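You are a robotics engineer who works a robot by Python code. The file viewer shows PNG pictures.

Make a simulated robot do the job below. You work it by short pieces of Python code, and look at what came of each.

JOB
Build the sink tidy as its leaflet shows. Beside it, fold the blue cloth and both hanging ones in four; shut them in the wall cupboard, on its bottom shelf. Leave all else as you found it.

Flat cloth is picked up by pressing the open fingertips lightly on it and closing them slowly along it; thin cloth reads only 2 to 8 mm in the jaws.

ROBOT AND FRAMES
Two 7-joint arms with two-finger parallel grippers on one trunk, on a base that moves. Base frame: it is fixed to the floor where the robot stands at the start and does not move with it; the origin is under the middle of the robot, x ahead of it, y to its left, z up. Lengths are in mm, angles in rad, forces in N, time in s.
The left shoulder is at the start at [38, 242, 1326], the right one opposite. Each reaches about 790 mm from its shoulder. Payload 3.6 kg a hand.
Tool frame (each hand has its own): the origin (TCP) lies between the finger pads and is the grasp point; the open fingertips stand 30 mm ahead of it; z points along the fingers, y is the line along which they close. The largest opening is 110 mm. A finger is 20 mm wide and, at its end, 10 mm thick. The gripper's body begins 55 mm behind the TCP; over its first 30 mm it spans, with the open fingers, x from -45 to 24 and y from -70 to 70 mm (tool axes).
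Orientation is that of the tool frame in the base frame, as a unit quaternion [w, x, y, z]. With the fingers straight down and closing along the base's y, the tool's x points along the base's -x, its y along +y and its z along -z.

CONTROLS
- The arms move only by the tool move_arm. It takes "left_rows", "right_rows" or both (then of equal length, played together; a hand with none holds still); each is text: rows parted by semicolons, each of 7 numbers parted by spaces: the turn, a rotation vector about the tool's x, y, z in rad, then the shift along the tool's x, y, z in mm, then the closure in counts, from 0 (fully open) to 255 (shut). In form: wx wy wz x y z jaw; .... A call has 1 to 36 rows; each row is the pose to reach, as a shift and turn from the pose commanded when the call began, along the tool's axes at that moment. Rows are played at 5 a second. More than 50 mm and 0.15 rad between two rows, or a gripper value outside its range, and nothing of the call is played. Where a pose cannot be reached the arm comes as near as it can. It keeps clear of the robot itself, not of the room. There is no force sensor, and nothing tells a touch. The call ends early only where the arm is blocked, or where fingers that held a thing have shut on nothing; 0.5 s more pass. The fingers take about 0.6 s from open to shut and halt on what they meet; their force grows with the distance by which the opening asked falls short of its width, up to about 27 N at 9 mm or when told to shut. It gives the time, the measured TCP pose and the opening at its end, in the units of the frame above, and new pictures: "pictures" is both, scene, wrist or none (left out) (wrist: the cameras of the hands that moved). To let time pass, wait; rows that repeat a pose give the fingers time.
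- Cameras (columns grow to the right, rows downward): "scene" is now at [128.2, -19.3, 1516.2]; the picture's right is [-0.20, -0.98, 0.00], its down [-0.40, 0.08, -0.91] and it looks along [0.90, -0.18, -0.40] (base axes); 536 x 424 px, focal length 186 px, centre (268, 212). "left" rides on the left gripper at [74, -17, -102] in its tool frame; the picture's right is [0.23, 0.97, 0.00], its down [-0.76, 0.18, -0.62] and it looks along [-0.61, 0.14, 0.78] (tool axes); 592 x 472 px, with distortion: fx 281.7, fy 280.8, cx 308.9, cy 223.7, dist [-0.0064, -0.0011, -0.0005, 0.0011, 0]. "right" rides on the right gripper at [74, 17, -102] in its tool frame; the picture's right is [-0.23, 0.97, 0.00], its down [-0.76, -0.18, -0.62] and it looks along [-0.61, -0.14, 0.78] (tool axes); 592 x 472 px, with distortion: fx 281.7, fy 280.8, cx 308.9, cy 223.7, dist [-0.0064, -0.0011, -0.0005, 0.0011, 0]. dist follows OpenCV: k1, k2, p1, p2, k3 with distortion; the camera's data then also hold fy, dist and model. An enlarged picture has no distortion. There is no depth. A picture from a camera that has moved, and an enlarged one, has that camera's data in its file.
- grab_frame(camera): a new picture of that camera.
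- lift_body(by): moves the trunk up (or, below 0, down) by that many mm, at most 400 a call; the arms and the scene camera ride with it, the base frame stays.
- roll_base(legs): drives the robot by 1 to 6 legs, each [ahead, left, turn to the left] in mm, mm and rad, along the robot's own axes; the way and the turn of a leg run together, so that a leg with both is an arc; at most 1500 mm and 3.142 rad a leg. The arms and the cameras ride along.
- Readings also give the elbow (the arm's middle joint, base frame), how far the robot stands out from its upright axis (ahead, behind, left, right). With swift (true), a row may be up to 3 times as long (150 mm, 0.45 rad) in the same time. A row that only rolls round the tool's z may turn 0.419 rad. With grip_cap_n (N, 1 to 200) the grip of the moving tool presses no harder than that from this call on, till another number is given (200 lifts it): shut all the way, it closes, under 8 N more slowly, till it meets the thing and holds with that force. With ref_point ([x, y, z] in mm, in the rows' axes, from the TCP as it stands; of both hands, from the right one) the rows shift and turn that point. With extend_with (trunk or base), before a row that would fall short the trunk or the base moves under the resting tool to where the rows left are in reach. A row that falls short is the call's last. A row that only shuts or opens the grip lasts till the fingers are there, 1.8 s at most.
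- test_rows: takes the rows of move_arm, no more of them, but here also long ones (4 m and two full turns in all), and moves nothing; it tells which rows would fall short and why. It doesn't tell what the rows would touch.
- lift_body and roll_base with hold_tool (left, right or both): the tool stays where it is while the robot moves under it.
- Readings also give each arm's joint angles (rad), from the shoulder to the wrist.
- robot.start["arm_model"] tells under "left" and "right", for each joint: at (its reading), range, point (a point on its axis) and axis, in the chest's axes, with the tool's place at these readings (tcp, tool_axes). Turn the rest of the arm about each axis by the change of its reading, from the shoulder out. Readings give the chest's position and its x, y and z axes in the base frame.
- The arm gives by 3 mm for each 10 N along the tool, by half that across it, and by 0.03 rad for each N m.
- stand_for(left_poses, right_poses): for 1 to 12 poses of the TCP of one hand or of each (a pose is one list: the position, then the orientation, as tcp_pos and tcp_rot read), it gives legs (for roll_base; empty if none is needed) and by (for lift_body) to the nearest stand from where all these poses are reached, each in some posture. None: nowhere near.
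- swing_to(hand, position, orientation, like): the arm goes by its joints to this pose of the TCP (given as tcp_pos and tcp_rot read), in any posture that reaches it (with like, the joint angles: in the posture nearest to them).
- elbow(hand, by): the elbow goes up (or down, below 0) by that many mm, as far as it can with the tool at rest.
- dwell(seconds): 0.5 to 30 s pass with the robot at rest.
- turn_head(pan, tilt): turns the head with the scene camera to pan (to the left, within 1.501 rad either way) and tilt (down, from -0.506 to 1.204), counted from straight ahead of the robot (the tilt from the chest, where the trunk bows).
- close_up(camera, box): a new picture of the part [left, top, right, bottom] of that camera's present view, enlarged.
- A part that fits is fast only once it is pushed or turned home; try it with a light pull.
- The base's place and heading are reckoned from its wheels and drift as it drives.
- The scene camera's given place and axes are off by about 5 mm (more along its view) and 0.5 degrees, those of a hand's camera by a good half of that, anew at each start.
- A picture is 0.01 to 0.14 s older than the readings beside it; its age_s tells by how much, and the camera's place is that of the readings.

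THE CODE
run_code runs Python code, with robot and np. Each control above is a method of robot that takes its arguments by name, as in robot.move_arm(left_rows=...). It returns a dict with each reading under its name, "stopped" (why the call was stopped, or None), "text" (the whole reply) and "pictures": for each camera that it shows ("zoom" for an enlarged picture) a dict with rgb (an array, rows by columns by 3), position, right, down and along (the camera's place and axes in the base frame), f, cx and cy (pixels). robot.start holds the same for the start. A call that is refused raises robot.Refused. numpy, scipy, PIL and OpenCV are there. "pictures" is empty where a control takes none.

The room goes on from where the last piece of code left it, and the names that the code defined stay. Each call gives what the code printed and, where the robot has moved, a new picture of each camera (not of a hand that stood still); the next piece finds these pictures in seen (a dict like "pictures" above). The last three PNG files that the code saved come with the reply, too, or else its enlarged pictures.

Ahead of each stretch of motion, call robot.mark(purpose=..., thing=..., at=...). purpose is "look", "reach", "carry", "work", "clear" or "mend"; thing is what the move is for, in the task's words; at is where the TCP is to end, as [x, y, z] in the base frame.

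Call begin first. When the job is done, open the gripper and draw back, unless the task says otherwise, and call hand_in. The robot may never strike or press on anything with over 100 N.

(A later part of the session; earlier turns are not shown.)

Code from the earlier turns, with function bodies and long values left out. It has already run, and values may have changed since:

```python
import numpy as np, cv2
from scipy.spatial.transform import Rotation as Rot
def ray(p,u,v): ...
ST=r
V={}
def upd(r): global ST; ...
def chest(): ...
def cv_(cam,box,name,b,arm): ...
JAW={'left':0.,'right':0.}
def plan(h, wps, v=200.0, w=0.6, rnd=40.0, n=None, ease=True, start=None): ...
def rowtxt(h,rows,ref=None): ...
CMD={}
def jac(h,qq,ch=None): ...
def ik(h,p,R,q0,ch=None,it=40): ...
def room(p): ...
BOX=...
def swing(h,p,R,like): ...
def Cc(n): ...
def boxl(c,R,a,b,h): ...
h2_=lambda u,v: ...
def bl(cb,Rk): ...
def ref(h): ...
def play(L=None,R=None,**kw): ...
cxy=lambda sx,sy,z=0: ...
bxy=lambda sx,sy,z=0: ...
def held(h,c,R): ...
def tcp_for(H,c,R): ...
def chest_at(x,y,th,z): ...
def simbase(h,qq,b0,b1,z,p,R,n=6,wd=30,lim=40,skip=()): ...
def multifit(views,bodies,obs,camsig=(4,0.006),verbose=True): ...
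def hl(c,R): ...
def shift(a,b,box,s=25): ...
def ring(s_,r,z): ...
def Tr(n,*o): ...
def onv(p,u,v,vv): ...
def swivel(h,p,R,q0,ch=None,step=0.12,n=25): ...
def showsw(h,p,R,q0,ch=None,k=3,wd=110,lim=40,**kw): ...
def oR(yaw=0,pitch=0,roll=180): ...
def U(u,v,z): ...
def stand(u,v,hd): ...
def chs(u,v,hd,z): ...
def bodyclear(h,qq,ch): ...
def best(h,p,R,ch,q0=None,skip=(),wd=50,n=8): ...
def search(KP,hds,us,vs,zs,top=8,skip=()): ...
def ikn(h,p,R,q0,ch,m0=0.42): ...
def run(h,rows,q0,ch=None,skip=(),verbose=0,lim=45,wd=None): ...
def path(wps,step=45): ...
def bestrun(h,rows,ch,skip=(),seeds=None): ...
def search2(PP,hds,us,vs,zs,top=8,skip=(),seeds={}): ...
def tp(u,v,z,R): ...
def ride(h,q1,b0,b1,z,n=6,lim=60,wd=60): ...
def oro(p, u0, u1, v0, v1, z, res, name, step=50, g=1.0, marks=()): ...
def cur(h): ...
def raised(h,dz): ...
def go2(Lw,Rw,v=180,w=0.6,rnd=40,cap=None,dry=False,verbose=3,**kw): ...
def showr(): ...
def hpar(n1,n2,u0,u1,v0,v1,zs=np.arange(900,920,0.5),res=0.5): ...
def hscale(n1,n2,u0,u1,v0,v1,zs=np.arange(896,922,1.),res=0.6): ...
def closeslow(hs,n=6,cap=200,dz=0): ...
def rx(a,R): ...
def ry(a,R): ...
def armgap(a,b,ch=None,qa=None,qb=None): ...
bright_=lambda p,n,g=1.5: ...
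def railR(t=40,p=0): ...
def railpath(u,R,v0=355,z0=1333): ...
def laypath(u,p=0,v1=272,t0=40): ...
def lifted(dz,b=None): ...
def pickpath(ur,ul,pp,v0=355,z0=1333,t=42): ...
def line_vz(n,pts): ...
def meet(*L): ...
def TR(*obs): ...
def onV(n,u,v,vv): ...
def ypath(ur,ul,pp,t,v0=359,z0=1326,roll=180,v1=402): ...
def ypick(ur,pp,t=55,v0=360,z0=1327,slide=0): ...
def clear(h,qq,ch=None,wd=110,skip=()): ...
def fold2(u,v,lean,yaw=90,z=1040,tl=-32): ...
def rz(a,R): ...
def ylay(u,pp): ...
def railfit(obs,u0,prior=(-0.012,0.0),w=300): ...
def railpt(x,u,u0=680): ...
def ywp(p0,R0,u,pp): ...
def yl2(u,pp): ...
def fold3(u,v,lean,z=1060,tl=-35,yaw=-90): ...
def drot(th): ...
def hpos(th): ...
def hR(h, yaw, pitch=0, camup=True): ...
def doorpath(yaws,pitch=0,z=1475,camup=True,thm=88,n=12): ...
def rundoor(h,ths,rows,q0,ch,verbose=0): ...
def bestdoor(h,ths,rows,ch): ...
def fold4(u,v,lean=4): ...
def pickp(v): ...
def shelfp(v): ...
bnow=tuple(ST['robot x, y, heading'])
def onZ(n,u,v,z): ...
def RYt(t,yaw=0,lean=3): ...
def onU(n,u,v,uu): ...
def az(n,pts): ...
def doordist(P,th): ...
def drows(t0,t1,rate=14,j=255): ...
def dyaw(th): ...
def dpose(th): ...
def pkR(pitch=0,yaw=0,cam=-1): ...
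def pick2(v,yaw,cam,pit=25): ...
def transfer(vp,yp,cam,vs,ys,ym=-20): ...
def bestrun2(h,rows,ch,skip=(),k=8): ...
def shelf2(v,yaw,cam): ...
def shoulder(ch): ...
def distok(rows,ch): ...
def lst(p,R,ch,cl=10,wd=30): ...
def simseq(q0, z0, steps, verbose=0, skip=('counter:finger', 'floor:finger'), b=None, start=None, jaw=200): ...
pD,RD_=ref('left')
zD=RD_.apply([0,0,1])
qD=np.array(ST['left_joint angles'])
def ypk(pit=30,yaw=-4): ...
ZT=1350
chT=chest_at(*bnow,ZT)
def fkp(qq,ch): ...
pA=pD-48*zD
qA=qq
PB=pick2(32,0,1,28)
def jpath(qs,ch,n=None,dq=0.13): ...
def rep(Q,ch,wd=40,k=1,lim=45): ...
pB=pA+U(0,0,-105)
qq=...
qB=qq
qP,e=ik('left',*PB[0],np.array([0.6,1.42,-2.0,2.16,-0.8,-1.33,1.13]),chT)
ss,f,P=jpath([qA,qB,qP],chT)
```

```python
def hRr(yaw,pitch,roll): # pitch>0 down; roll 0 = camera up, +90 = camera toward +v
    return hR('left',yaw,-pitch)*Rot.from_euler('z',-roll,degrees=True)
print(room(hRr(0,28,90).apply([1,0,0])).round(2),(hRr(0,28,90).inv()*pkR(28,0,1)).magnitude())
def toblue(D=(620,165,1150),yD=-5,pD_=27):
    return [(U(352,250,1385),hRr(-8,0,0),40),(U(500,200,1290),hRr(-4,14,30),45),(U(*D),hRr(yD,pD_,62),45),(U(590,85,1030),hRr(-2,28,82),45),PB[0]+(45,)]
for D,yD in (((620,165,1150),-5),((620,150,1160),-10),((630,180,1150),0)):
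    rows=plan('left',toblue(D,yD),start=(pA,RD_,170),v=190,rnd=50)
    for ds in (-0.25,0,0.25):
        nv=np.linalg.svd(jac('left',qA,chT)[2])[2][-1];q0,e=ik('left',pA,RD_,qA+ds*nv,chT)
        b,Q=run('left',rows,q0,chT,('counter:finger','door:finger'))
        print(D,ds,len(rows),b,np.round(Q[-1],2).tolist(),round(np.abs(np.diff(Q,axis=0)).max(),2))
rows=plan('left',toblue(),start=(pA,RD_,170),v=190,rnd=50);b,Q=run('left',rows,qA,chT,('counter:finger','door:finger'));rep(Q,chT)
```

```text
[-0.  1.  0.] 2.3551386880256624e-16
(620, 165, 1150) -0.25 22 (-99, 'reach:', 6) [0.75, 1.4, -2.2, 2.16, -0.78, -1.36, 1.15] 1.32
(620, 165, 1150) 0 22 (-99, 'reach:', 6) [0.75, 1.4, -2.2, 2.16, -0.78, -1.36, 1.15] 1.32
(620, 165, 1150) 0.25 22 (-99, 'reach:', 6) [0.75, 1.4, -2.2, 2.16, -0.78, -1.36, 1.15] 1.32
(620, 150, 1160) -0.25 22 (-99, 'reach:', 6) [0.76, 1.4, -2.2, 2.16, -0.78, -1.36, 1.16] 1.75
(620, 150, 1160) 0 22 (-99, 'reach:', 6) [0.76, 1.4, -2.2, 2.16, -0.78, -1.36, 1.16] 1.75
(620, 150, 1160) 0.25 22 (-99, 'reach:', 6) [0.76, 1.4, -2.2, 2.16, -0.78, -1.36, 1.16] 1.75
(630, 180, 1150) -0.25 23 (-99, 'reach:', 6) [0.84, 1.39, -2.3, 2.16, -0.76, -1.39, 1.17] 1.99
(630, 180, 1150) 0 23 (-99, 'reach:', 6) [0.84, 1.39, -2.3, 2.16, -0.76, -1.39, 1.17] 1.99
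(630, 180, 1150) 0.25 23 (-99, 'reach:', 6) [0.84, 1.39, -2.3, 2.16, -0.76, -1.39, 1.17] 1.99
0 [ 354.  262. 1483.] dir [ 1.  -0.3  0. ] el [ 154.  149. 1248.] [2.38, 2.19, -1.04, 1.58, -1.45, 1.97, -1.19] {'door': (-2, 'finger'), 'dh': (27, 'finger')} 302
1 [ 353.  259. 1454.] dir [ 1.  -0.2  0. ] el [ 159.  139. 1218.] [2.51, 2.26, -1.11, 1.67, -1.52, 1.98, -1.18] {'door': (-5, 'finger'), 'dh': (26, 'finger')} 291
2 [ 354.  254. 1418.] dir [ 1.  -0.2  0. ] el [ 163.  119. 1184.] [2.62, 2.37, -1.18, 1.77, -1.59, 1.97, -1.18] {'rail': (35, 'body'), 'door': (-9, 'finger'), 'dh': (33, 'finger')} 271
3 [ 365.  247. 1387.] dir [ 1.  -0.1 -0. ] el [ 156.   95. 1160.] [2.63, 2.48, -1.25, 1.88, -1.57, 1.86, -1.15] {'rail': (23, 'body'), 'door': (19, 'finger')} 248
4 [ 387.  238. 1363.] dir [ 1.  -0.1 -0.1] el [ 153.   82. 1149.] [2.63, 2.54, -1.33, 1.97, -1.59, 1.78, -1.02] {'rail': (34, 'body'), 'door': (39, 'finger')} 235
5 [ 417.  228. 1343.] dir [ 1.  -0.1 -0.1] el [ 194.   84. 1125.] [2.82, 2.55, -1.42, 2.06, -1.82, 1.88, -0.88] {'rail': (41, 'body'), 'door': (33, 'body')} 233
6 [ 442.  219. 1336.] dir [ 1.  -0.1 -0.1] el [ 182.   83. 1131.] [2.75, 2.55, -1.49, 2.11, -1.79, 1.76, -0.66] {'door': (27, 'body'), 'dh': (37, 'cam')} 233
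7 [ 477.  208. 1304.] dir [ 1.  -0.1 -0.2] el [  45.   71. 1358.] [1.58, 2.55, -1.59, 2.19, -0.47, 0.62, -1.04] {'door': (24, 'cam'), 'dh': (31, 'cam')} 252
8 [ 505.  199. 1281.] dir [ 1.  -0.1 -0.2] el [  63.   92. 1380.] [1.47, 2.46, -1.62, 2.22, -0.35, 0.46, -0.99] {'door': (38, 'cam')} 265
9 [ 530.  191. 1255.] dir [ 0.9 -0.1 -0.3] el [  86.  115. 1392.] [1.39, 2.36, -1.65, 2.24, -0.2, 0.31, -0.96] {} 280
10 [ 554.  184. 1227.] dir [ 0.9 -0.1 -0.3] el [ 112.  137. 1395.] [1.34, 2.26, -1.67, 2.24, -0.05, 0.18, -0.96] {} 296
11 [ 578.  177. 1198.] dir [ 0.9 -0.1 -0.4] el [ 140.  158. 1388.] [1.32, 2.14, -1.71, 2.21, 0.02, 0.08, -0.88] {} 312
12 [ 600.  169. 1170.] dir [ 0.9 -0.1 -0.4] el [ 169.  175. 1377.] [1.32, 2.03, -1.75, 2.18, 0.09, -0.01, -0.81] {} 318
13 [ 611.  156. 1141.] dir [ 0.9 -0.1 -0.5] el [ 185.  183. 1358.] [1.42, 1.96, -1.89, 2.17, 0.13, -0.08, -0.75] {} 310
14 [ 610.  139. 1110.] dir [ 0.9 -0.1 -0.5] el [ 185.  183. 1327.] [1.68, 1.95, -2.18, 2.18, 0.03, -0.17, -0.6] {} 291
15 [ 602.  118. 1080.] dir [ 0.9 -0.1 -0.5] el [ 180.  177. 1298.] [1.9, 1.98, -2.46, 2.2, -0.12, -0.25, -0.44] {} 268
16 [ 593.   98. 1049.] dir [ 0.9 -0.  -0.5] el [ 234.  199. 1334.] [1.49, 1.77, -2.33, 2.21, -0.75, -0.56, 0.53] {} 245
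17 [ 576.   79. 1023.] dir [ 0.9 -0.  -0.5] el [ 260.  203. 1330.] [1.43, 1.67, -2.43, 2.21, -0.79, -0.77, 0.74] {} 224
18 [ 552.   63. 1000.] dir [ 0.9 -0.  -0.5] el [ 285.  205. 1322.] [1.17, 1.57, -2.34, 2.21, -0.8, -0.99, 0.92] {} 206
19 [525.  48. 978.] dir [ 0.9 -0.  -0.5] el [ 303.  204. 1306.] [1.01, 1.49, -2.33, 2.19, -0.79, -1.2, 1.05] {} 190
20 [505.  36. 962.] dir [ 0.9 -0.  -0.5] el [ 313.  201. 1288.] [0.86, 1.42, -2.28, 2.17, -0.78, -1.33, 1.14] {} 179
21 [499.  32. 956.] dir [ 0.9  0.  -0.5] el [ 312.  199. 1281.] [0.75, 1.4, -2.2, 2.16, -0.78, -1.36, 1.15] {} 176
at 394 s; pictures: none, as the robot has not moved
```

```python
def toD(D=(600,170,1080),yD=-5,pD_=28):
    return [(pD,RD_,30,20),(pD-45*zD,RD_,30,90),(U(362,257,1385),hRr(-10,0,0),36),(U(520,215,1280),hRr(-6,14,35),45),(U(*D),hRr(yD,pD_,80),45)]
for D,yD in (((600,170,1080),-5),((620,170,1080),-10),((610,190,1070),0),((640,160,1090),-15)):
    rows=plan('left',toD(D,yD),start=(pD,RD_,255),v=190,rnd=30)
    b,Q=run('left',rows,qD,chest(),('counter:finger','door:finger','dh:finger'))
    qq=Q[-1];Q2=[]
    for t in np.linspace(0,1,9)[1:]: qq,e=ikn('left',*rows[-1][:2],qq,chest_at(*bnow,1209+(ZT-1209)*t));Q2.append(qq)
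    rows2=plan('left',[PB[0]+(45,)],start=rows[-1],v=150)
    b2,Q3=run('left',rows2,qq,chT,('counter:finger',))
    print(D,len(rows),b,np.round(Q[-1],2).tolist(),np.round(qq,2).tolist(),b2,np.round(Q3[-1],2).tolist(),round(np.abs(np.diff(Q+Q2+Q3,axis=0)).max(),2))
rows=plan('left',toD(),start=(pD,RD_,255),v=190,rnd=30);b,Q=run('left',rows,qD,chest(),('counter:finger',));rep(Q,chest(),wd=32)
```

```text
(600, 170, 1080) 21 (16, 'rail:body', 7) [2.06, 2.25, -1.87, 2.27, -1.74, 0.74, 0.98] [1.8, 1.97, -2.32, 2.03, -1.84, 0.01, 1.31] (-99, 'reach:', 2) [0.81, 1.4, -2.26, 2.16, -0.77, -1.38, 1.17] 1.74
(620, 170, 1080) 21 (15, 'rail:body', 7) [2.06, 2.16, -1.89, 2.19, -1.6, 0.73, 0.83] [2.02, 1.97, -2.44, 1.95, -1.06, 0.19, 0.39] (-5, 'lim:', 2) [0.75, 1.4, -2.19, 2.16, -0.78, -1.36, 1.15] 0.36
(610, 190, 1070) 21 (15, 'rail:body', 6) [2.03, 2.21, -1.9, 2.23, -1.86, 0.65, 1.15] [2.03, 2.01, -2.48, 1.98, -2.37, 0.11, 1.76] (-99, 'reach:', 2) [1.7, 2.18, -2.54, 2.28, -2.46, 0.11, 1.97] 0.46
(640, 160, 1090) 21 (14, 'rail:body', 7) [2.22, 2.1, -1.96, 2.14, -1.6, 0.85, 0.75] [2.1, 1.91, -2.48, 1.91, -1.01, 0.28, 0.29] (-6, 'lim:', 2) [0.75, 1.4, -2.19, 2.16, -0.78, -1.36, 1.15] 1.06
0 [ 400.  248. 1492.] dir [ 0.9 -0.3  0. ] el [ 177.  168. 1242.] [1.64, 2.03, -0.36, 1.31, -1.19, 1.81, -1.04] {'door': (-12, 'finger'), 'dh': (-15, 'finger')} 318
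1 [ 397.  249. 1492.] dir [ 0.9 -0.3  0. ] el [ 176.  167. 1242.] [1.64, 2.04, -0.36, 1.3, -1.19, 1.82, -1.04] {'door': (-11, 'finger'), 'dh': (-16, 'finger')} 317
2 [ 381.  254. 1492.] dir [ 0.9 -0.3  0. ] el [ 171.  163. 1246.] [1.61, 2.06, -0.34, 1.25, -1.19, 1.88, -1.1] {'door': (-6, 'finger'), 'dh': (-1, 'finger')} 314
3 [ 365.  260. 1491.] dir [ 0.9 -0.3  0. ] el [ 165.  159. 1249.] [1.59, 2.08, -0.33, 1.2, -1.2, 1.94, -1.15] {'door': (-1, 'finger'), 'dh': (15, 'finger')} 310
4 [ 358.  261. 1471.] dir [ 1.  -0.3  0. ] el [ 158.  157. 1229.] [1.73, 2.11, -0.44, 1.27, -1.22, 1.93, -1.14] {'door': (1, 'finger'), 'dh': (21, 'finger')} 309
5 [ 360.  259. 1434.] dir [ 1.  -0.2  0. ] el [ 149.  151. 1190.] [1.95, 2.15, -0.63, 1.43, -1.25, 1.85, -1.09] {'door': (-1, 'finger'), 'dh': (20, 'finger')} 304
6 [ 363.  257. 1398.] dir [ 1.  -0.2  0. ] el [ 152.  147. 1149.] [2.18, 2.19, -0.79, 1.57, -1.33, 1.82, -1.04] {'rail': (17, 'body'), 'door': (10, 'finger'), 'dh': (41, 'finger')} 300
7 [ 381.  252. 1372.] dir [ 1.  -0.2 -0. ] el [ 160.  146. 1124.] [2.32, 2.21, -0.9, 1.69, -1.41, 1.79, -0.91] {'rail': (16, 'body'), 'door': (32, 'finger')} 298
8 [ 409.  245. 1354.] dir [ 1.  -0.1 -0.1] el [ 173.  149. 1108.] [2.43, 2.21, -1.01, 1.79, -1.49, 1.77, -0.74] {'rail': (23, 'body'), 'door': (33, 'body')} 299
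9 [ 437.  237. 1335.] dir [ 1.  -0.1 -0.1] el [ 187.  152. 1095.] [2.53, 2.2, -1.12, 1.88, -1.58, 1.75, -0.57] {'rail': (31, 'body'), 'door': (34, 'body')} 301
10 [ 465.  230. 1317.] dir [ 1.  -0.1 -0.1] el [ 193.  152. 1087.] [2.57, 2.21, -1.22, 1.96, -1.63, 1.69, -0.41] {'rail': (41, 'body'), 'door': (41, 'cam'), 'dh': (37, 'cam')} 300
11 [ 493.  222. 1298.] dir [ 1.  -0.1 -0.2] el [ 192.  151. 1087.] [2.55, 2.22, -1.31, 2.02, -1.64, 1.6, -0.25] {} 299
12 [ 517.  215. 1277.] dir [ 1.  -0.1 -0.2] el [ 194.  151. 1084.] [2.55, 2.22, -1.4, 2.07, -1.67, 1.54, -0.1] {'rail': (40, 'cam')} 299
13 [ 532.  208. 1251.] dir [ 1.  -0.1 -0.3] el [ 190.  144. 1075.] [2.56, 2.26, -1.48, 2.13, -1.71, 1.48, 0.05] {'rail': (41, 'cam')} 293
14 [ 543.  202. 1222.] dir [ 0.9 -0.1 -0.3] el [ 182.  136. 1069.] [2.53, 2.3, -1.55, 2.19, -1.73, 1.41, 0.18] {} 285
15 [ 555.  196. 1194.] dir [ 0.9 -0.1 -0.3] el [ 168.  129. 1073.] [2.45, 2.33, -1.62, 2.23, -1.73, 1.29, 0.32] {} 280
16 [ 566.  189. 1165.] dir [ 0.9 -0.1 -0.4] el [ 157.  126. 1082.] [2.37, 2.34, -1.69, 2.26, -1.73, 1.17, 0.47] {} 278
17 [ 577.  183. 1137.] dir [ 0.9 -0.1 -0.4] el [ 150.  126. 1093.] [2.29, 2.34, -1.76, 2.27, -1.74, 1.05, 0.62] {} 279
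18 [ 589.  176. 1108.] dir [ 0.9 -0.1 -0.4] el [ 148.  131. 1107.] [2.21, 2.31, -1.83, 2.28, -1.76, 0.92, 0.79] {} 284
19 [ 597.  171. 1087.] dir [ 0.9 -0.1 -0.5] el [ 149.  137. 1122.] [2.14, 2.27, -1.88, 2.27, -1.76, 0.82, 0.92] {} 290
20 [ 600.  170. 1080.] dir [ 0.9 -0.1 -0.5] el [ 148.  142. 1137.] [2.06, 2.25, -1.87, 2.27, -1.74, 0.74, 0.98] {} 295
at 394 s; pictures: none, as the robot has not moved
```

```python
BOX['door']=([362,183,1417],[868,206,2200])
def toD(D=(565,190,1190)):
    return [(pD,RD_,28,20),(pD-40*zD,RD_,28,90),(U(350,252,1440),hRr(-5,0,0),28,130),(U(365,245,1375),hRr(0,2,0),34),(U(510,210,1290),hRr(-4,14,30),45),(U(*D),hRr(-5,22,55),45)]
rows=plan('left',toD(),start=(pD,RD_,255),v=190,rnd=25);b,Q=run('left',rows,qD,chest(),('counter:finger',));rep(Q,chest(),wd=28,lim=35)
qq=Q[-1]
for t in np.linspace(0,1,9)[1:]: qq,e=ikn('left',*rows[-1][:2],qq,chest_at(*bnow,1209+(ZT-1209)*t))
print(e);qP,e=ik('left',*PB[0],np.array([0.5,1.43,-1.92,2.16,-0.81,-1.31,1.12]),chT)
rep([qq+(qP-qq)*t for t in np.linspace(0,1,9)],chT)
# blue onward
def bluepath(vm=-120,ym=0):
    return PB[1:]+[tp(775,vm,1235,pkR(15,ym,1)),tp(815,-215,1400,pkR(3,0,1))]+shelf2(-182,0,1)
for vm in (-120,-170):
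    rws=[(p,R,230) for p,R,_ in path([PB[0]]+bluepath(vm),35)]
    b,Q=run('left',rws,qP,chT,('counter:finger','floor:finger'));print(b)
rep(Q,chT,wd=12,k=2)
```

```text
0 [ 400.  248. 1492.] dir [ 0.9 -0.3  0. ] el [ 177.  168. 1242.] [1.64, 2.03, -0.36, 1.31, -1.19, 1.81, -1.04] {'door': (5, 'finger'), 'dh': (-14, 'finger')} 318
1 [ 397.  249. 1492.] dir [ 0.9 -0.3  0. ] el [ 176.  167. 1242.] [1.64, 2.04, -0.36, 1.3, -1.19, 1.82, -1.04] {'door': (5, 'finger'), 'dh': (-17, 'finger')} 317
2 [ 381.  254. 1492.] dir [ 0.9 -0.3  0. ] el [ 171.  163. 1246.] [1.61, 2.06, -0.34, 1.25, -1.19, 1.88, -1.1] {'door': (11, 'finger'), 'dh': (-1, 'finger')} 314
3 [ 366.  258. 1488.] dir [ 0.9 -0.3  0. ] el [ 165.  160. 1246.] [1.62, 2.08, -0.35, 1.22, -1.2, 1.93, -1.14] {'door': (14, 'finger'), 'dh': (13, 'finger')} 311
4 [ 357.  257. 1472.] dir [ 1.  -0.2  0. ] el [ 151.  153. 1224.] [1.75, 2.13, -0.45, 1.33, -1.23, 1.86, -1.07] {'door': (15, 'finger'), 'dh': (20, 'finger')} 306
5 [ 352.  253. 1448.] dir [ 1.  -0.1  0. ] el [ 147.  150. 1189.] [1.97, 2.15, -0.55, 1.49, -1.35, 1.81, -0.95] {'door': (12, 'finger'), 'dh': (22, 'finger')} 303
6 [ 355.  250. 1417.] dir [ 1.  -0.1 -0. ] el [ 150.  147. 1154.] [2.16, 2.18, -0.67, 1.64, -1.45, 1.79, -0.89] {'door': (10, 'finger'), 'dh': (29, 'finger')} 300
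7 [ 365.  245. 1383.] dir [ 1. -0. -0.] el [ 157.  143. 1120.] [2.34, 2.22, -0.8, 1.78, -1.54, 1.79, -0.84] {'rail': (31, 'body'), 'door': (27, 'finger')} 294
8 [ 389.  239. 1361.] dir [ 1.  -0.  -0.1] el [ 171.  145. 1102.] [2.45, 2.22, -0.92, 1.87, -1.63, 1.8, -0.72] {} 296
9 [ 419.  232. 1343.] dir [ 1.  -0.  -0.1] el [ 188.  151. 1092.] [2.56, 2.21, -1.04, 1.95, -1.71, 1.81, -0.58] {'door': (32, 'body')} 300
10 [ 449.  225. 1326.] dir [ 1.  -0.  -0.2] el [ 189.  150. 1088.] [2.56, 2.22, -1.14, 2.01, -1.7, 1.73, -0.43] {'dh': (34, 'cam')} 298
11 [ 479.  217. 1308.] dir [ 1.  -0.  -0.2] el [ 191.  150. 1087.] [2.55, 2.22, -1.24, 2.06, -1.7, 1.65, -0.28] {'dh': (27, 'cam')} 299
12 [ 506.  211. 1289.] dir [ 1.  -0.1 -0.2] el [ 195.  152. 1085.] [2.57, 2.22, -1.34, 2.1, -1.72, 1.59, -0.14] {} 300
13 [ 524.  205. 1265.] dir [ 1.  -0.1 -0.3] el [ 190.  147. 1081.] [2.54, 2.24, -1.42, 2.14, -1.73, 1.52, -0.01] {} 296
14 [ 538.  200. 1240.] dir [ 0.9 -0.1 -0.3] el [ 188.  143. 1075.] [2.55, 2.27, -1.5, 2.18, -1.76, 1.48, 0.11] {} 291
15 [ 552.  195. 1215.] dir [ 0.9 -0.1 -0.3] el [ 184.  139. 1073.] [2.52, 2.29, -1.58, 2.21, -1.77, 1.41, 0.24] {} 288
16 [ 562.  191. 1196.] dir [ 0.9 -0.1 -0.4] el [ 174.  137. 1081.] [2.44, 2.29, -1.62, 2.22, -1.75, 1.31, 0.34] {} 287
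17 [ 565.  190. 1190.] dir [ 0.9 -0.1 -0.4] el [ 165.  136. 1093.] [2.36, 2.29, -1.61, 2.23, -1.7, 1.23, 0.38] {} 288
0.0008914294122907344
0 [ 565.  190. 1190.] dir [ 0.9 -0.1 -0.4] el [ 111.  136. 1299.] [1.84, 2.26, -1.97, 2.16, -1.26, 0.41, 0.14] {} 294
1 [ 580.  185. 1172.] dir [ 0.9 -0.1 -0.4] el [ 131.  155. 1330.] [1.67, 2.15, -1.96, 2.16, -1.2, 0.2, 0.26] {} 309
2 [ 592.  174. 1148.] dir [ 0.9 -0.1 -0.4] el [ 158.  171. 1352.] [1.51, 2.05, -1.96, 2.16, -1.15, -0.02, 0.38] {} 319
3 [ 598.  158. 1118.] dir [ 0.9 -0.1 -0.4] el [ 189.  185. 1363.] [1.34, 1.94, -1.95, 2.16, -1.09, -0.23, 0.51] {} 305
4 [ 596.  138. 1085.] dir [ 0.9 -0.  -0.4] el [ 220.  195. 1364.] [1.17, 1.84, -1.95, 2.16, -1.04, -0.45, 0.63] {} 285
5 [ 586.  114. 1049.] dir [ 0.9 -0.  -0.4] el [ 250.  202. 1355.] [1.0, 1.74, -1.94, 2.16, -0.98, -0.66, 0.75] {} 261
6 [ 566.   88. 1014.] dir [ 0.9 -0.  -0.4] el [ 274.  205. 1336.] [0.84, 1.63, -1.93, 2.16, -0.92, -0.88, 0.87] {} 234
7 [537.  61. 982.] dir [ 0.9 -0.  -0.5] el [ 291.  204. 1310.] [0.67, 1.53, -1.93, 2.16, -0.87, -1.09, 0.99] {} 205
8 [499.  32. 956.] dir [ 0.9 -0.  -0.5] el [ 299.  199. 1280.] [0.5, 1.42, -1.92, 2.16, -0.81, -1.31, 1.12] {} 175
(4, 'lim:', 13)
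(3, 'lim:', 13)
0 [499.  32. 956.] dir [ 0.9 -0.  -0.5] el [ 299.  199. 1280.] [0.5, 1.42, -1.92, 2.16, -0.81, -1.31, 1.12] {} 175
2 [550.  32. 931.] dir [ 0.9 -0.  -0.5] el [ 322.  192. 1254.] [0.58, 1.32, -1.87, 2.03, -0.74, -1.2, 1.07] {} 171
4 [594.  32. 979.] dir [ 0.9 -0.  -0.5] el [ 321.  199. 1281.] [0.71, 1.4, -1.81, 2.15, -0.59, -1.06, 0.87] {} 173
6 [ 634.   32. 1027.] dir [ 0.9 -0.  -0.5] el [ 320.  202. 1299.] [0.85, 1.45, -1.74, 2.23, -0.39, -0.95, 0.67] {} 181
8 [ 674.   32. 1074.] dir [ 0.9 -0.  -0.5] el [ 325.  204. 1310.] [0.99, 1.46, -1.66, 2.27, -0.11, -0.88, 0.43] {} 195
10 [ 692.  -19. 1116.] dir [ 0.9 -0.  -0.4] el [ 356.  198. 1297.] [1.05, 1.36, -1.61, 2.38, 0.09, -1.11, 0.38] {} 157
12 [ 710.  -69. 1158.] dir [ 0.9 -0.  -0.4] el [ 402.  183. 1282.] [1.11, 1.2, -1.54, 2.44, 0.27, -1.37, 0.38] {} 127
14 [ 728. -119. 1201.] dir [ 0.9 -0.  -0.3] el [ 456.  155. 1269.] [1.17, 1.0, -1.47, 2.45, 0.45, -1.62, 0.41] {} 109
16 [ 746. -170. 1243.] dir [ 1.   0.  -0.3] el [ 510.  113. 1264.] [1.23, 0.79, -1.4, 2.4, 0.59, -1.84, 0.44] {} 108
18 [ 762. -188. 1306.] dir [ 1.   0.  -0.2] el [ 536.   94. 1285.] [1.34, 0.7, -1.32, 2.36, 0.7, -1.91, 0.41] {} 116
20 [ 777. -206. 1370.] dir [ 1.   0.  -0.1] el [ 558.   72. 1312.] [1.45, 0.61, -1.25, 2.28, 0.76, -1.94, 0.37] {} 124
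22 [ 785. -209. 1431.] dir [ 1.  0. -0.] el [ 567.   63. 1342.] [1.55, 0.57, -1.19, 2.21, 0.81, -1.92, 0.31] {} 129
24 [ 785. -198. 1489.] dir [1. 0. 0.] el [ 563.   67. 1371.] [1.65, 0.58, -1.13, 2.17, 0.85, -1.87, 0.23] {} 121
26 [ 785. -187. 1547.] dir [1.  0.  0.1] el [ 558.   69. 1397.] [1.74, 0.59, -1.07, 2.09, 0.88, -1.79, 0.14] {} 121
28 [ 817. -182. 1576.] dir [ 1.  -0.   0.1] el [ 561.   61. 1408.] [1.78, 0.56, -1.08, 1.93, 0.81, -1.63, 0.03] {} 151
30 [ 880. -182. 1576.] dir [ 1.  -0.   0.1] el [ 573.   41. 1408.] [1.78, 0.49, -1.13, 1.69, 0.67, -1.39, -0.08] {} 198
32 [ 942. -182. 1576.] dir [1.  0.  0.1] el [ 587.   11. 1414.] [1.8, 0.38, -1.18, 1.39, 0.57, -1.14, -0.18] {'ceil': (20, 'body'), 'sideR': (35, 'body')} 207
34 [1005. -182. 1576.] dir [1.  0.  0.1] el [ 599.  -37. 1427.] [1.84, 0.23, -1.23, 0.98, 0.49, -0.85, -0.29] {'ceil': (13, 'body'), 'sideR': (35, 'body')} 184
36 [ 992. -182. 1543.] dir [ 1.  -0.  -0.1] el [ 595.  -27. 1430.] [1.85, 0.26, -1.22, 1.06, 0.83, -1.07, -0.4] {'floor': (38, 'body'), 'ceil': (31, 'body'), 'sideR': (35, 'body')} 188
38 [ 960. -182. 1515.] dir [ 0.9 -0.  -0.3] el [ 591.  -18. 1437.] [1.87, 0.29, -1.19, 1.14, 1.17, -1.39, -0.41] {'floor': (32, 'body'), 'ceil': (43, 'body'), 'sideR': (35, 'body')} 190
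40 [ 932. -182. 1493.] dir [ 0.9  0.  -0.5] el [ 588.  -10. 1440.] [1.88, 0.31, -1.17, 1.21, 1.38, -1.61, -0.34] {'floor': (40, 'body'), 'sideR': (35, 'body')} 193
42 [ 878. -182. 1472.] dir [ 0.8 -0.  -0.6] el [ 576.   21. 1436.] [1.88, 0.42, -1.18, 1.47, 1.55, -1.81, -0.13] {'sideR': (42, 'body')} 202
43 [ 845. -182. 1473.] dir [ 0.8 -0.  -0.6] el [ 566.   38. 1440.] [1.9, 0.48, -1.19, 1.61, 1.63, -1.89, -0.01] {} 197
at 394 s; pictures: none, as the robot has not moved
```

```python
Lw=[(pD,RD_,26,20),(pD-40*zD,RD_,26,90),(U(350,257,1440),hRr(-5,0,0),26,130),(U(365,249,1375),hRr(0,2,0),34),(U(510,210,1285),hRr(-4,14,30),45),(U(565,190,1190),hRr(-5,22,55),45)]
rows=plan('left',Lw,start=(pD,RD_,255),v=190,rnd=22);print(run('left',rows,qD,chest(),('counter:finger','dh:finger'))[0])
t=robot.test_rows(left_rows=rowtxt('left',rows,ref('left')))['text'];print(t)
if 'short' not in t:
    robot.mark(purpose='clear',thing='wall cupboard door',at=[float(x) for x in Lw[-1][0]])
    r=play(L=rows,grip_cap_n=200);showr()
    robot.mark(purpose='reach',thing='blue cloth',at=[float(x) for x in PB[1][0]])
    r=upd(robot.lift_body(by=141,hold_tool='left'));CMD.clear();showr();print(ST['chest position'])
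```

```text
(7, 'door:finger', 1)
every row is in reach
left [ 564.7  189.8 1189.5] d [-0.3 -0.2 -0.5] w 45.1 el [ 138.  132. 1136.] [2.1, 2.3, -1.51, 2.22, -1.52, 1.01, 0.38]
right [ 759.9 -509.8 1161.3] d [0. 0. 0.] w 40.0 el [ 602. -805. 1218.] [1.7, 0.96, -1.13, 2.26, -2.45, 2.0, 1.54]
left [ 564.6  190.3 1189.1] d [0. 0. 0.] w 45.1 el [ 115.  115. 1229.] [2.18, 2.36, -2.07, 2.16, -1.61, 0.72, 0.22]
right [ 759.9 -509.4 1301.8] d [0. 0. 0.] w 40.0 el [ 582. -796. 1352.] [1.56, 0.91, -1.1, 2.15, -2.5, 2.0, 1.46]
[271.9, -374.9, 1349.5]
at 400 s; pictures: scene, right, left
```

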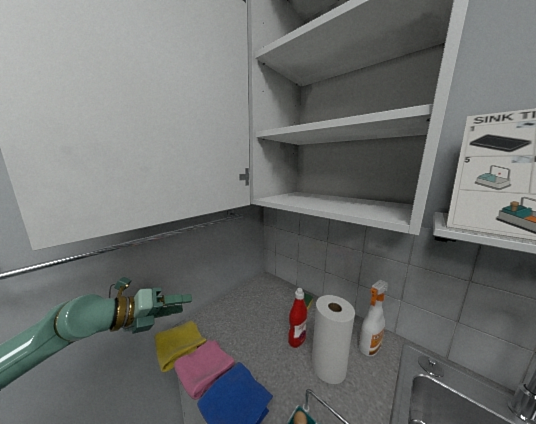

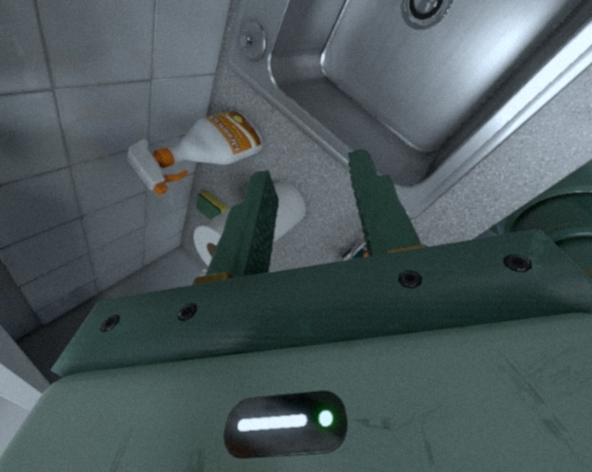

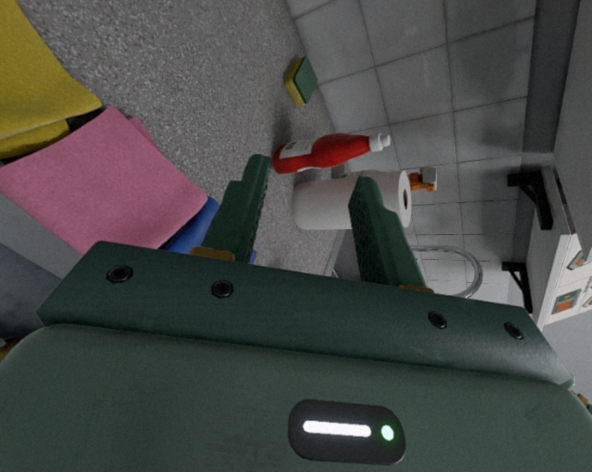

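```python
p=cv_('scene',(240,90,450,250),'c2',10,None); bright_(p,'a',1.5)
p=cv_('scene',(145,310,285,424),'pk2',10,None); oro(Cc('pk2'),500,760,-90,440,922,0.5,'b',g=1.5)
chT=chest();q0=np.array(ST['left_joint angles'])
qP,e=ik('left',*PB[0],np.array([0.6,1.43,-2.0,2.16,-0.81,-1.31,1.12]),chT)
rep([q0+(qP-q0)*t for t in np.linspace(0,1,9)],chT)
```

```text
0 [ 563.  191. 1189.] dir [ 0.9 -0.1 -0.4] el [ 115.  116. 1229.] [2.18, 2.36, -2.07, 2.16, -1.61, 0.72, 0.22] {} 273
1 [ 577.  186. 1182.] dir [ 0.9 -0.1 -0.4] el [ 120.  138. 1274.] [1.98, 2.24, -2.06, 2.16, -1.51, 0.46, 0.33] {} 295
2 [ 591.  174. 1166.] dir [ 0.9 -0.1 -0.4] el [ 138.  159. 1312.] [1.78, 2.12, -2.06, 2.16, -1.41, 0.21, 0.45] {} 313
3 [ 601.  157. 1141.] dir [ 0.9 -0.1 -0.4] el [ 165.  176. 1339.] [1.58, 2.01, -2.05, 2.16, -1.31, -0.04, 0.56] {} 311
4 [ 604.  136. 1108.] dir [ 0.9 -0.1 -0.4] el [ 199.  190. 1353.] [1.38, 1.89, -2.04, 2.16, -1.21, -0.3, 0.67] {} 293
5 [ 596.  112. 1070.] dir [ 0.9 -0.1 -0.4] el [ 233.  200. 1352.] [1.18, 1.77, -2.03, 2.16, -1.1, -0.55, 0.78] {} 268
6 [ 576.   87. 1030.] dir [ 0.9 -0.1 -0.4] el [ 264.  205. 1338.] [0.98, 1.65, -2.03, 2.16, -1.0, -0.81, 0.89] {} 239
7 [544.  60. 990.] dir [ 0.9 -0.  -0.4] el [ 287.  205. 1313.] [0.79, 1.54, -2.02, 2.16, -0.9, -1.06, 1.0] {} 207
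8 [498.  32. 956.] dir [ 0.9 -0.  -0.5] el [ 300.  199. 1279.] [0.59, 1.42, -2.01, 2.16, -0.8, -1.31, 1.12] {} 175
at 400 s; pictures: a.png, b.png
```

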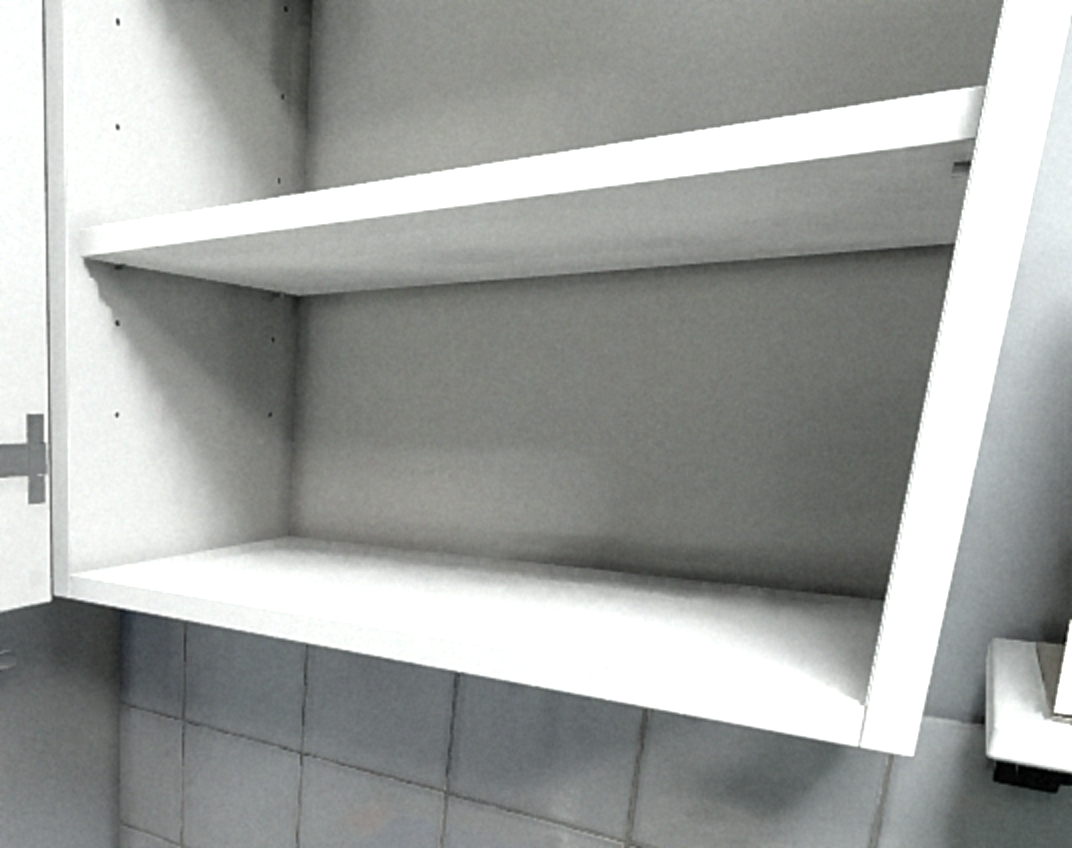

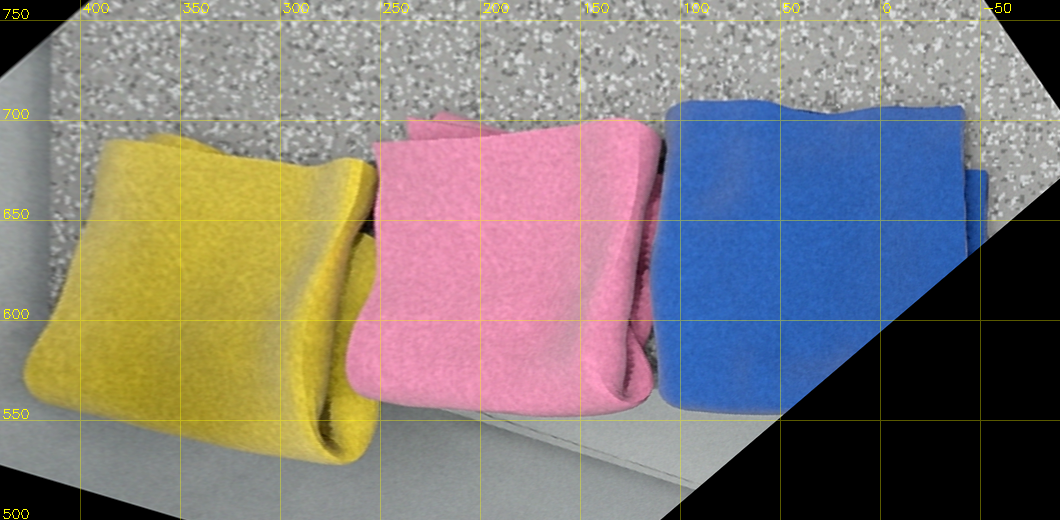

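```python
for nm,a_,b_ in (('floor R',(853,682),(866,708)),('under R',(847,733),(860,747)),('floor L',(48,711),(68,575)),('shelf under L',(57,384),(82,258)),('shelf under R',(985,20),(976,138)),('back L',(272,481),(297,296))):
    print(nm,TR(('c1',*a_),('c2',*b_)))
print('floor back L',onZ('c2',290,537,1437))
RB=pkR(28,0,1);PB0=tp(508,30,956,RB)
qP,e=ik('left',*PB0,qP,chT);rep([q0+(qP-q0)*t for t in (0.75,0.85,0.93,1)],chT)
r=swing('left',*PB0,qP);showr();print(r['text'][:80])
V['bl1']=(robot.grab_frame(camera='left')['pictures']['left'],'left',10,None);bright_(V['bl1'][0],'a',1.5)
```

```text
floor R (array([ 872.2, -263.3, 1436.9]), array([0.3, 0.3]))
under R (array([ 880.1, -264.1, 1417.9]), array([0.1, 0.1]))
floor L (array([ 884.7,  205.2, 1434.5]), array([0.9, 0.9]))
shelf under L (array([ 889.6,  194.5, 1650.8]), array([0.4, 0.4]))
shelf under R (array([ 888.1, -262.2, 1652.8]), array([0., 0.]))
back L (array([1166.1,  195.2, 1651. ]), array([0.8, 0.8]))
floor back L [1161.6  189.2 1437. ]
0 [ 562.   81. 1035.] dir [ 0.9 -0.1 -0.4] el [ 255.  204. 1345.] [0.97, 1.69, -2.04, 2.2, -1.02, -0.83, 0.9] {} 234
1 [ 535.   61. 1006.] dir [ 0.9 -0.1 -0.4] el [ 274.  205. 1327.] [0.81, 1.6, -2.04, 2.21, -0.95, -1.04, 0.98] {} 211
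2 [508.  45. 986.] dir [ 0.9 -0.  -0.5] el [ 285.  204. 1309.] [0.68, 1.53, -2.03, 2.21, -0.88, -1.2, 1.06] {} 192
3 [482.  30. 970.] dir [ 0.9  0.  -0.5] el [ 290.  202. 1291.] [0.56, 1.46, -2.03, 2.22, -0.83, -1.34, 1.12] {} 174
left [481.4  29.8 969.9] d [0. 0. 0.] w 45.1 el [ 288.  201. 1292.] [0.48, 1.47, -1.95, 2.22, -0.84, -1.33, 1.11]
right [ 759.9 -509.5 1302.1] d [0. 0. 0.] w 40.0 el [ 581. -796. 1351.] [1.56, 0.91, -1.1, 2.15, -2.51, 2.0, 1.46]
clock: 403.6
left_tcp_pos: [482.1, -14.0, 969.9]
left_tcp_rot: [0.38, 0.634, 0.5
at 404 s; pictures: scene, left, a.png
```

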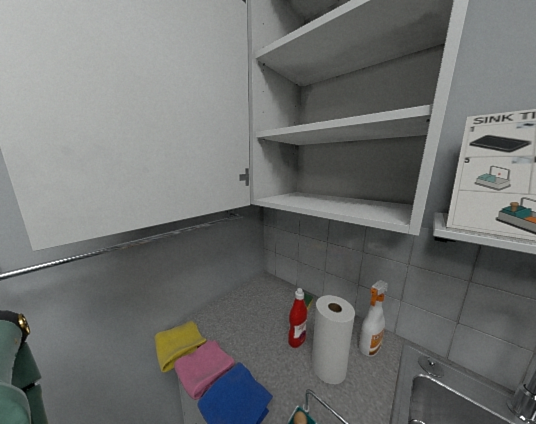

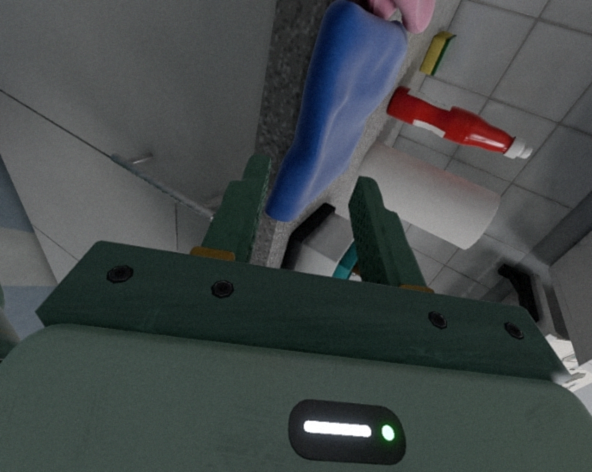

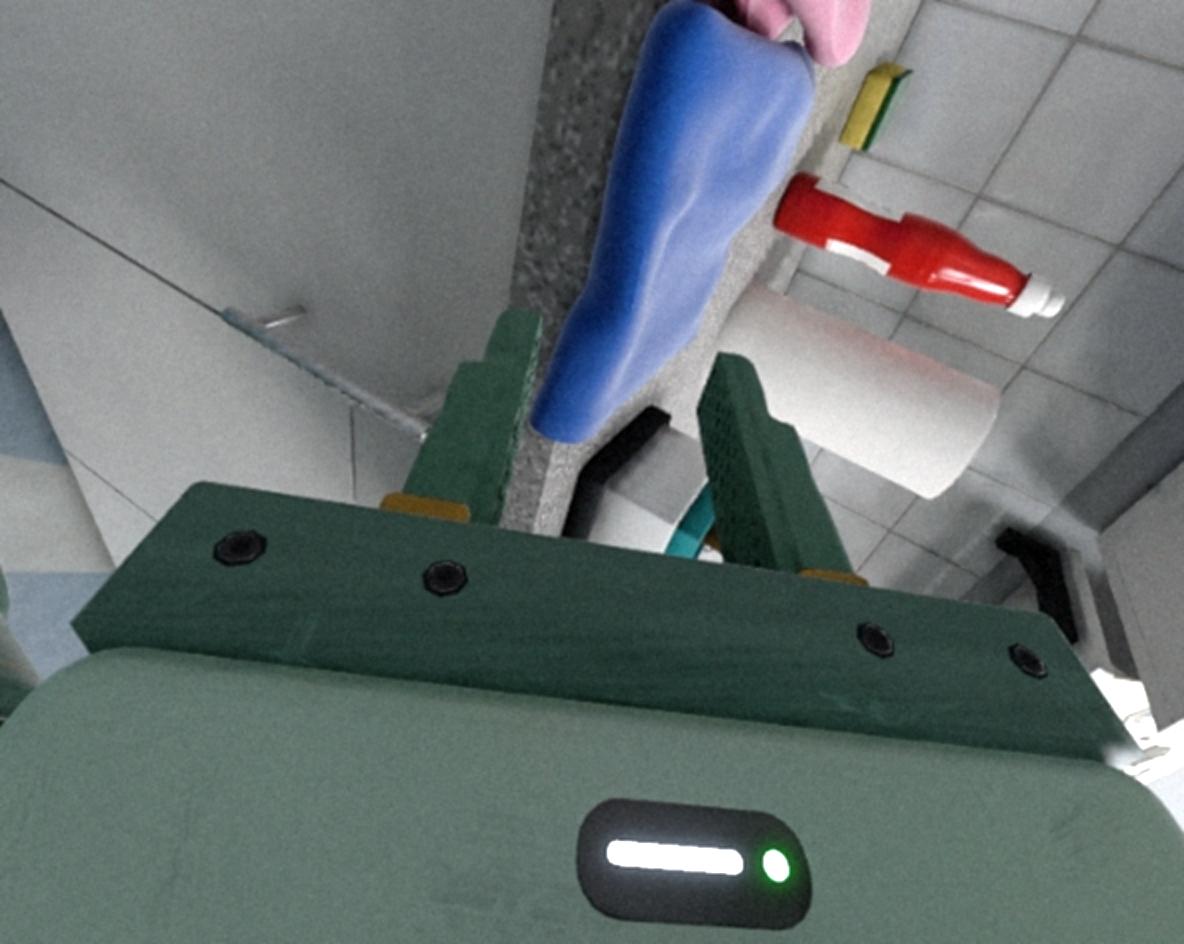

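```python
def uz(n,pts):
    A=[]
    for uv in pts:
        o,d=ray(Cc(n),*h2_(*uv));o=room(o);d=room(d);A.append((round(np.degrees(np.arctan2(d[2],d[0])),1),round(o[1]+d[1]*(570-o[0])/d[0])))
    return o.round(1),A
print('top edge',uz('bl1',[(552,445),(540,533)]),onZ('bl1',552,445,909),onZ('bl1',540,533,909))
print('slab bottom',uz('bl1',[(553,0),(530,160),(511,300)]),[onU('bl1',*x,577) for x in ((553,0),(530,160),(511,300))])
print('spine low',uz('bl1',[(630,80),(603,200),(585,290),(532,420)]),[onU('bl1',*x,555) for x in ((630,80),(603,200),(585,290),(532,420))])
print('top sil',uz('bl1',[(810,100),(730,250),(690,345),(590,435)]))
print('ridge',[onU('bl1',*x,560) for x in ((690,205),(650,260),(620,390))])
print('scene edge',[onZ('pk1',*x,908) for x in ((275,700),)])
bright_(V['pk1'][0],'a',1.5)
p=cv_('left',(230,20,430,260),'bl2',10,None); bright_(p,'b',1.8)
```

```text
top edge (array([ 382.5,  104.2, 1000.5]), [(np.float64(-26.5), -63), (np.float64(-25.6), -123)]) [566.1 -59.6 909. ] [ 573.2 -126.6  909. ]
slab bottom (array([ 382.5,  104.2, 1000.5]), [(np.float64(-33.5), 100), (np.float64(-33.7), 53), (np.float64(-33.9), -2)]) [array([577. , 100.3, 871.7]), array([577. ,  51.5, 870.7]), array([577. ,  -6. , 869.9])]
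spine low (array([ 382.5,  104.2, 1000.5]), [(np.float64(-26.2), 87), (np.float64(-26.4), 50), (np.float64(-26.4), 16), (np.float64(-29.5), -55)]) [array([555. ,  88. , 915.5]), array([555. ,  54.2, 914.8]), array([555.,  23., 915.]), array([555. , -42.5, 902.7])]
top sil (array([ 382.5,  104.2, 1000.5]), [(np.float64(-11.1), 96), (np.float64(-13.2), 50), (np.float64(-13.8), 13), (np.float64(-22.0), -47)])
ridge [array([560. ,  61.1, 942. ]), array([560. ,  40.3, 934. ]), array([560. , -11.8, 936.2])]
scene edge [array([511.7, 106.5, 908. ])]
at 404 s; pictures: a.png, b.png
```

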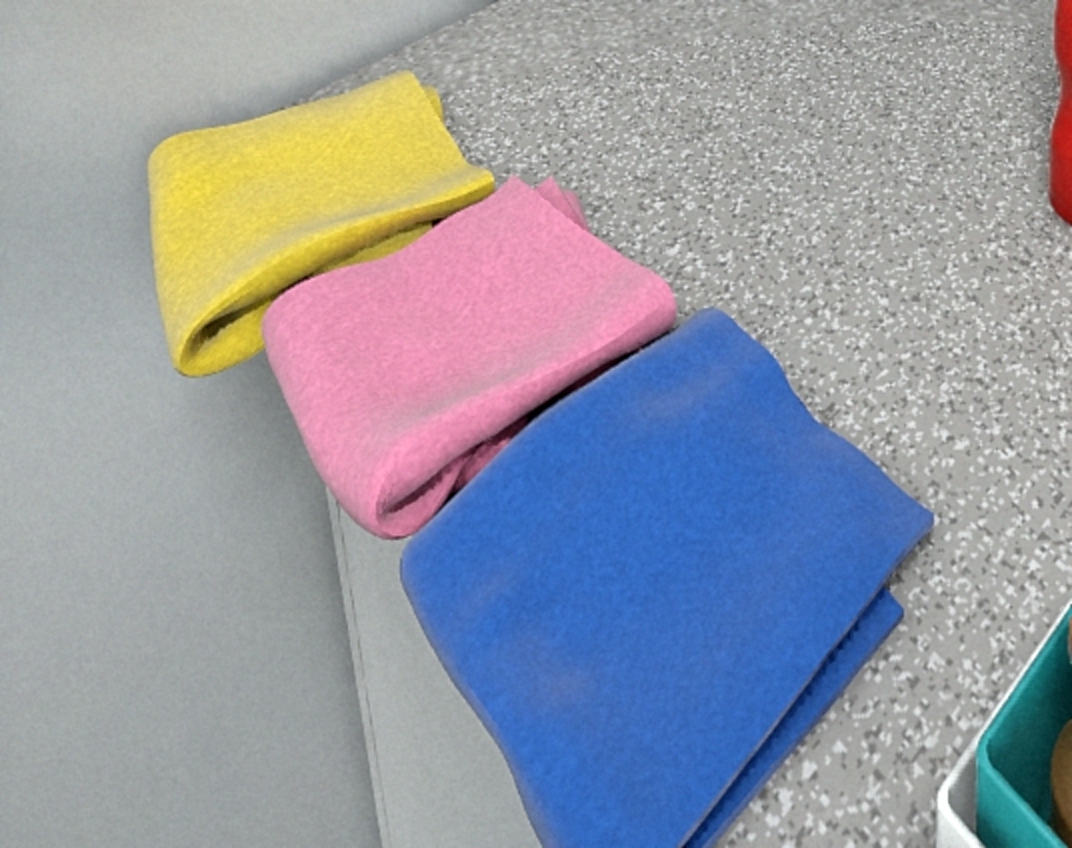

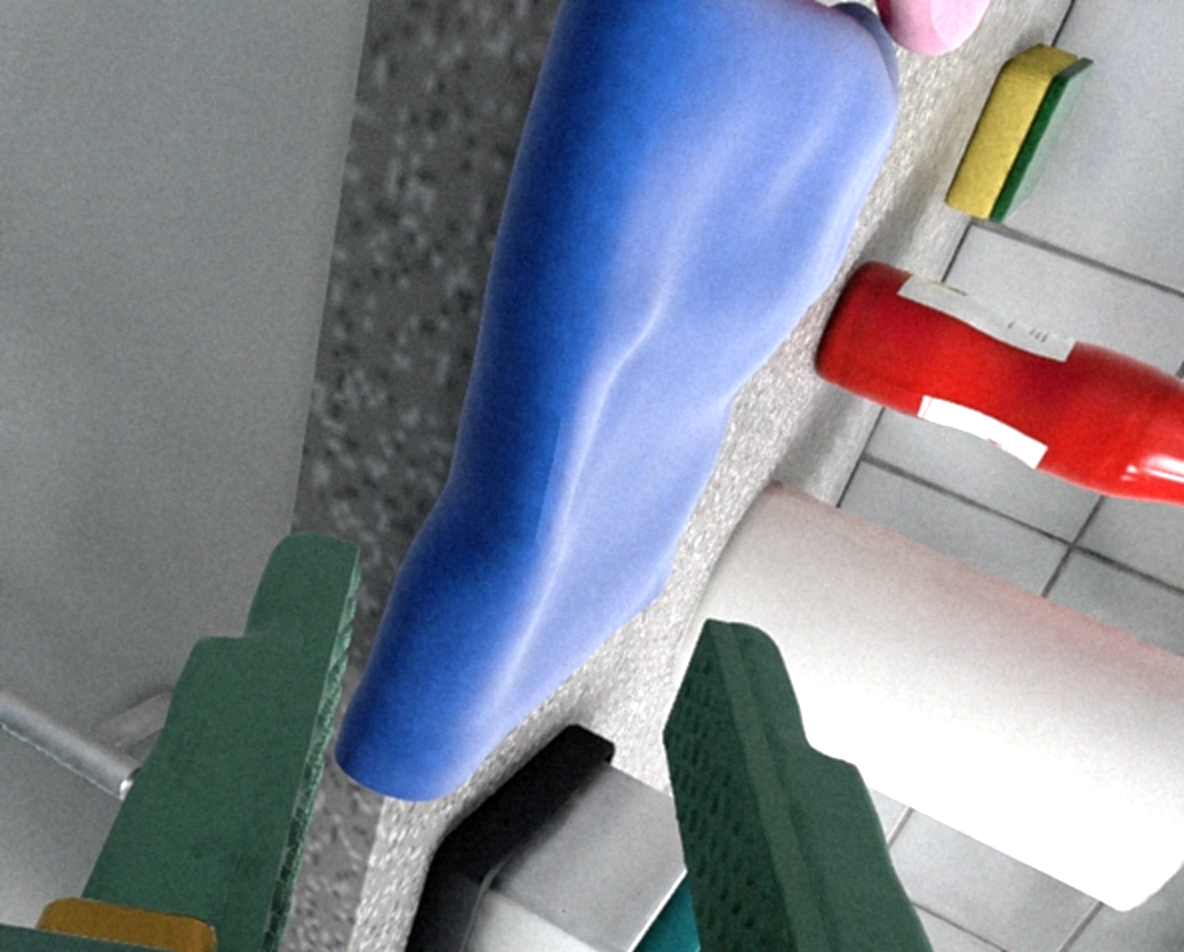

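```python
Lw=[tp(540,31,936,RB)+(50,70),tp(575.5,31,916,RB)+(50,45)]
a=plan('left',Lw,start=(*ref('left'),JAW['left']),rnd=8);print(run('left',a,ST['left_joint angles'],skip=('counter:finger',))[0])
robot.mark(purpose='reach',thing='blue cloth',at=[float(x) for x in Lw[-1][0]])
r=play(L=a);showr()
bright_(robot.grab_frame(camera='left')['pictures']['left'],'a',1.6)
```

```text
(51, 'lim:', 0)
left [548.8  31.3 930.9] d [-0.2  0.3  0.8] w 51.0 el [ 319.  191. 1253.] [0.56, 1.31, -1.86, 2.03, -0.73, -1.2, 1.06]
right [ 759.8 -509.6 1302.3] d [0. 0. 0.] w 40.0 el [ 581. -796. 1351.] [1.56, 0.91, -1.1, 2.15, -2.51, 2.0, 1.46]
at 406 s; pictures: scene, left, a.png
```

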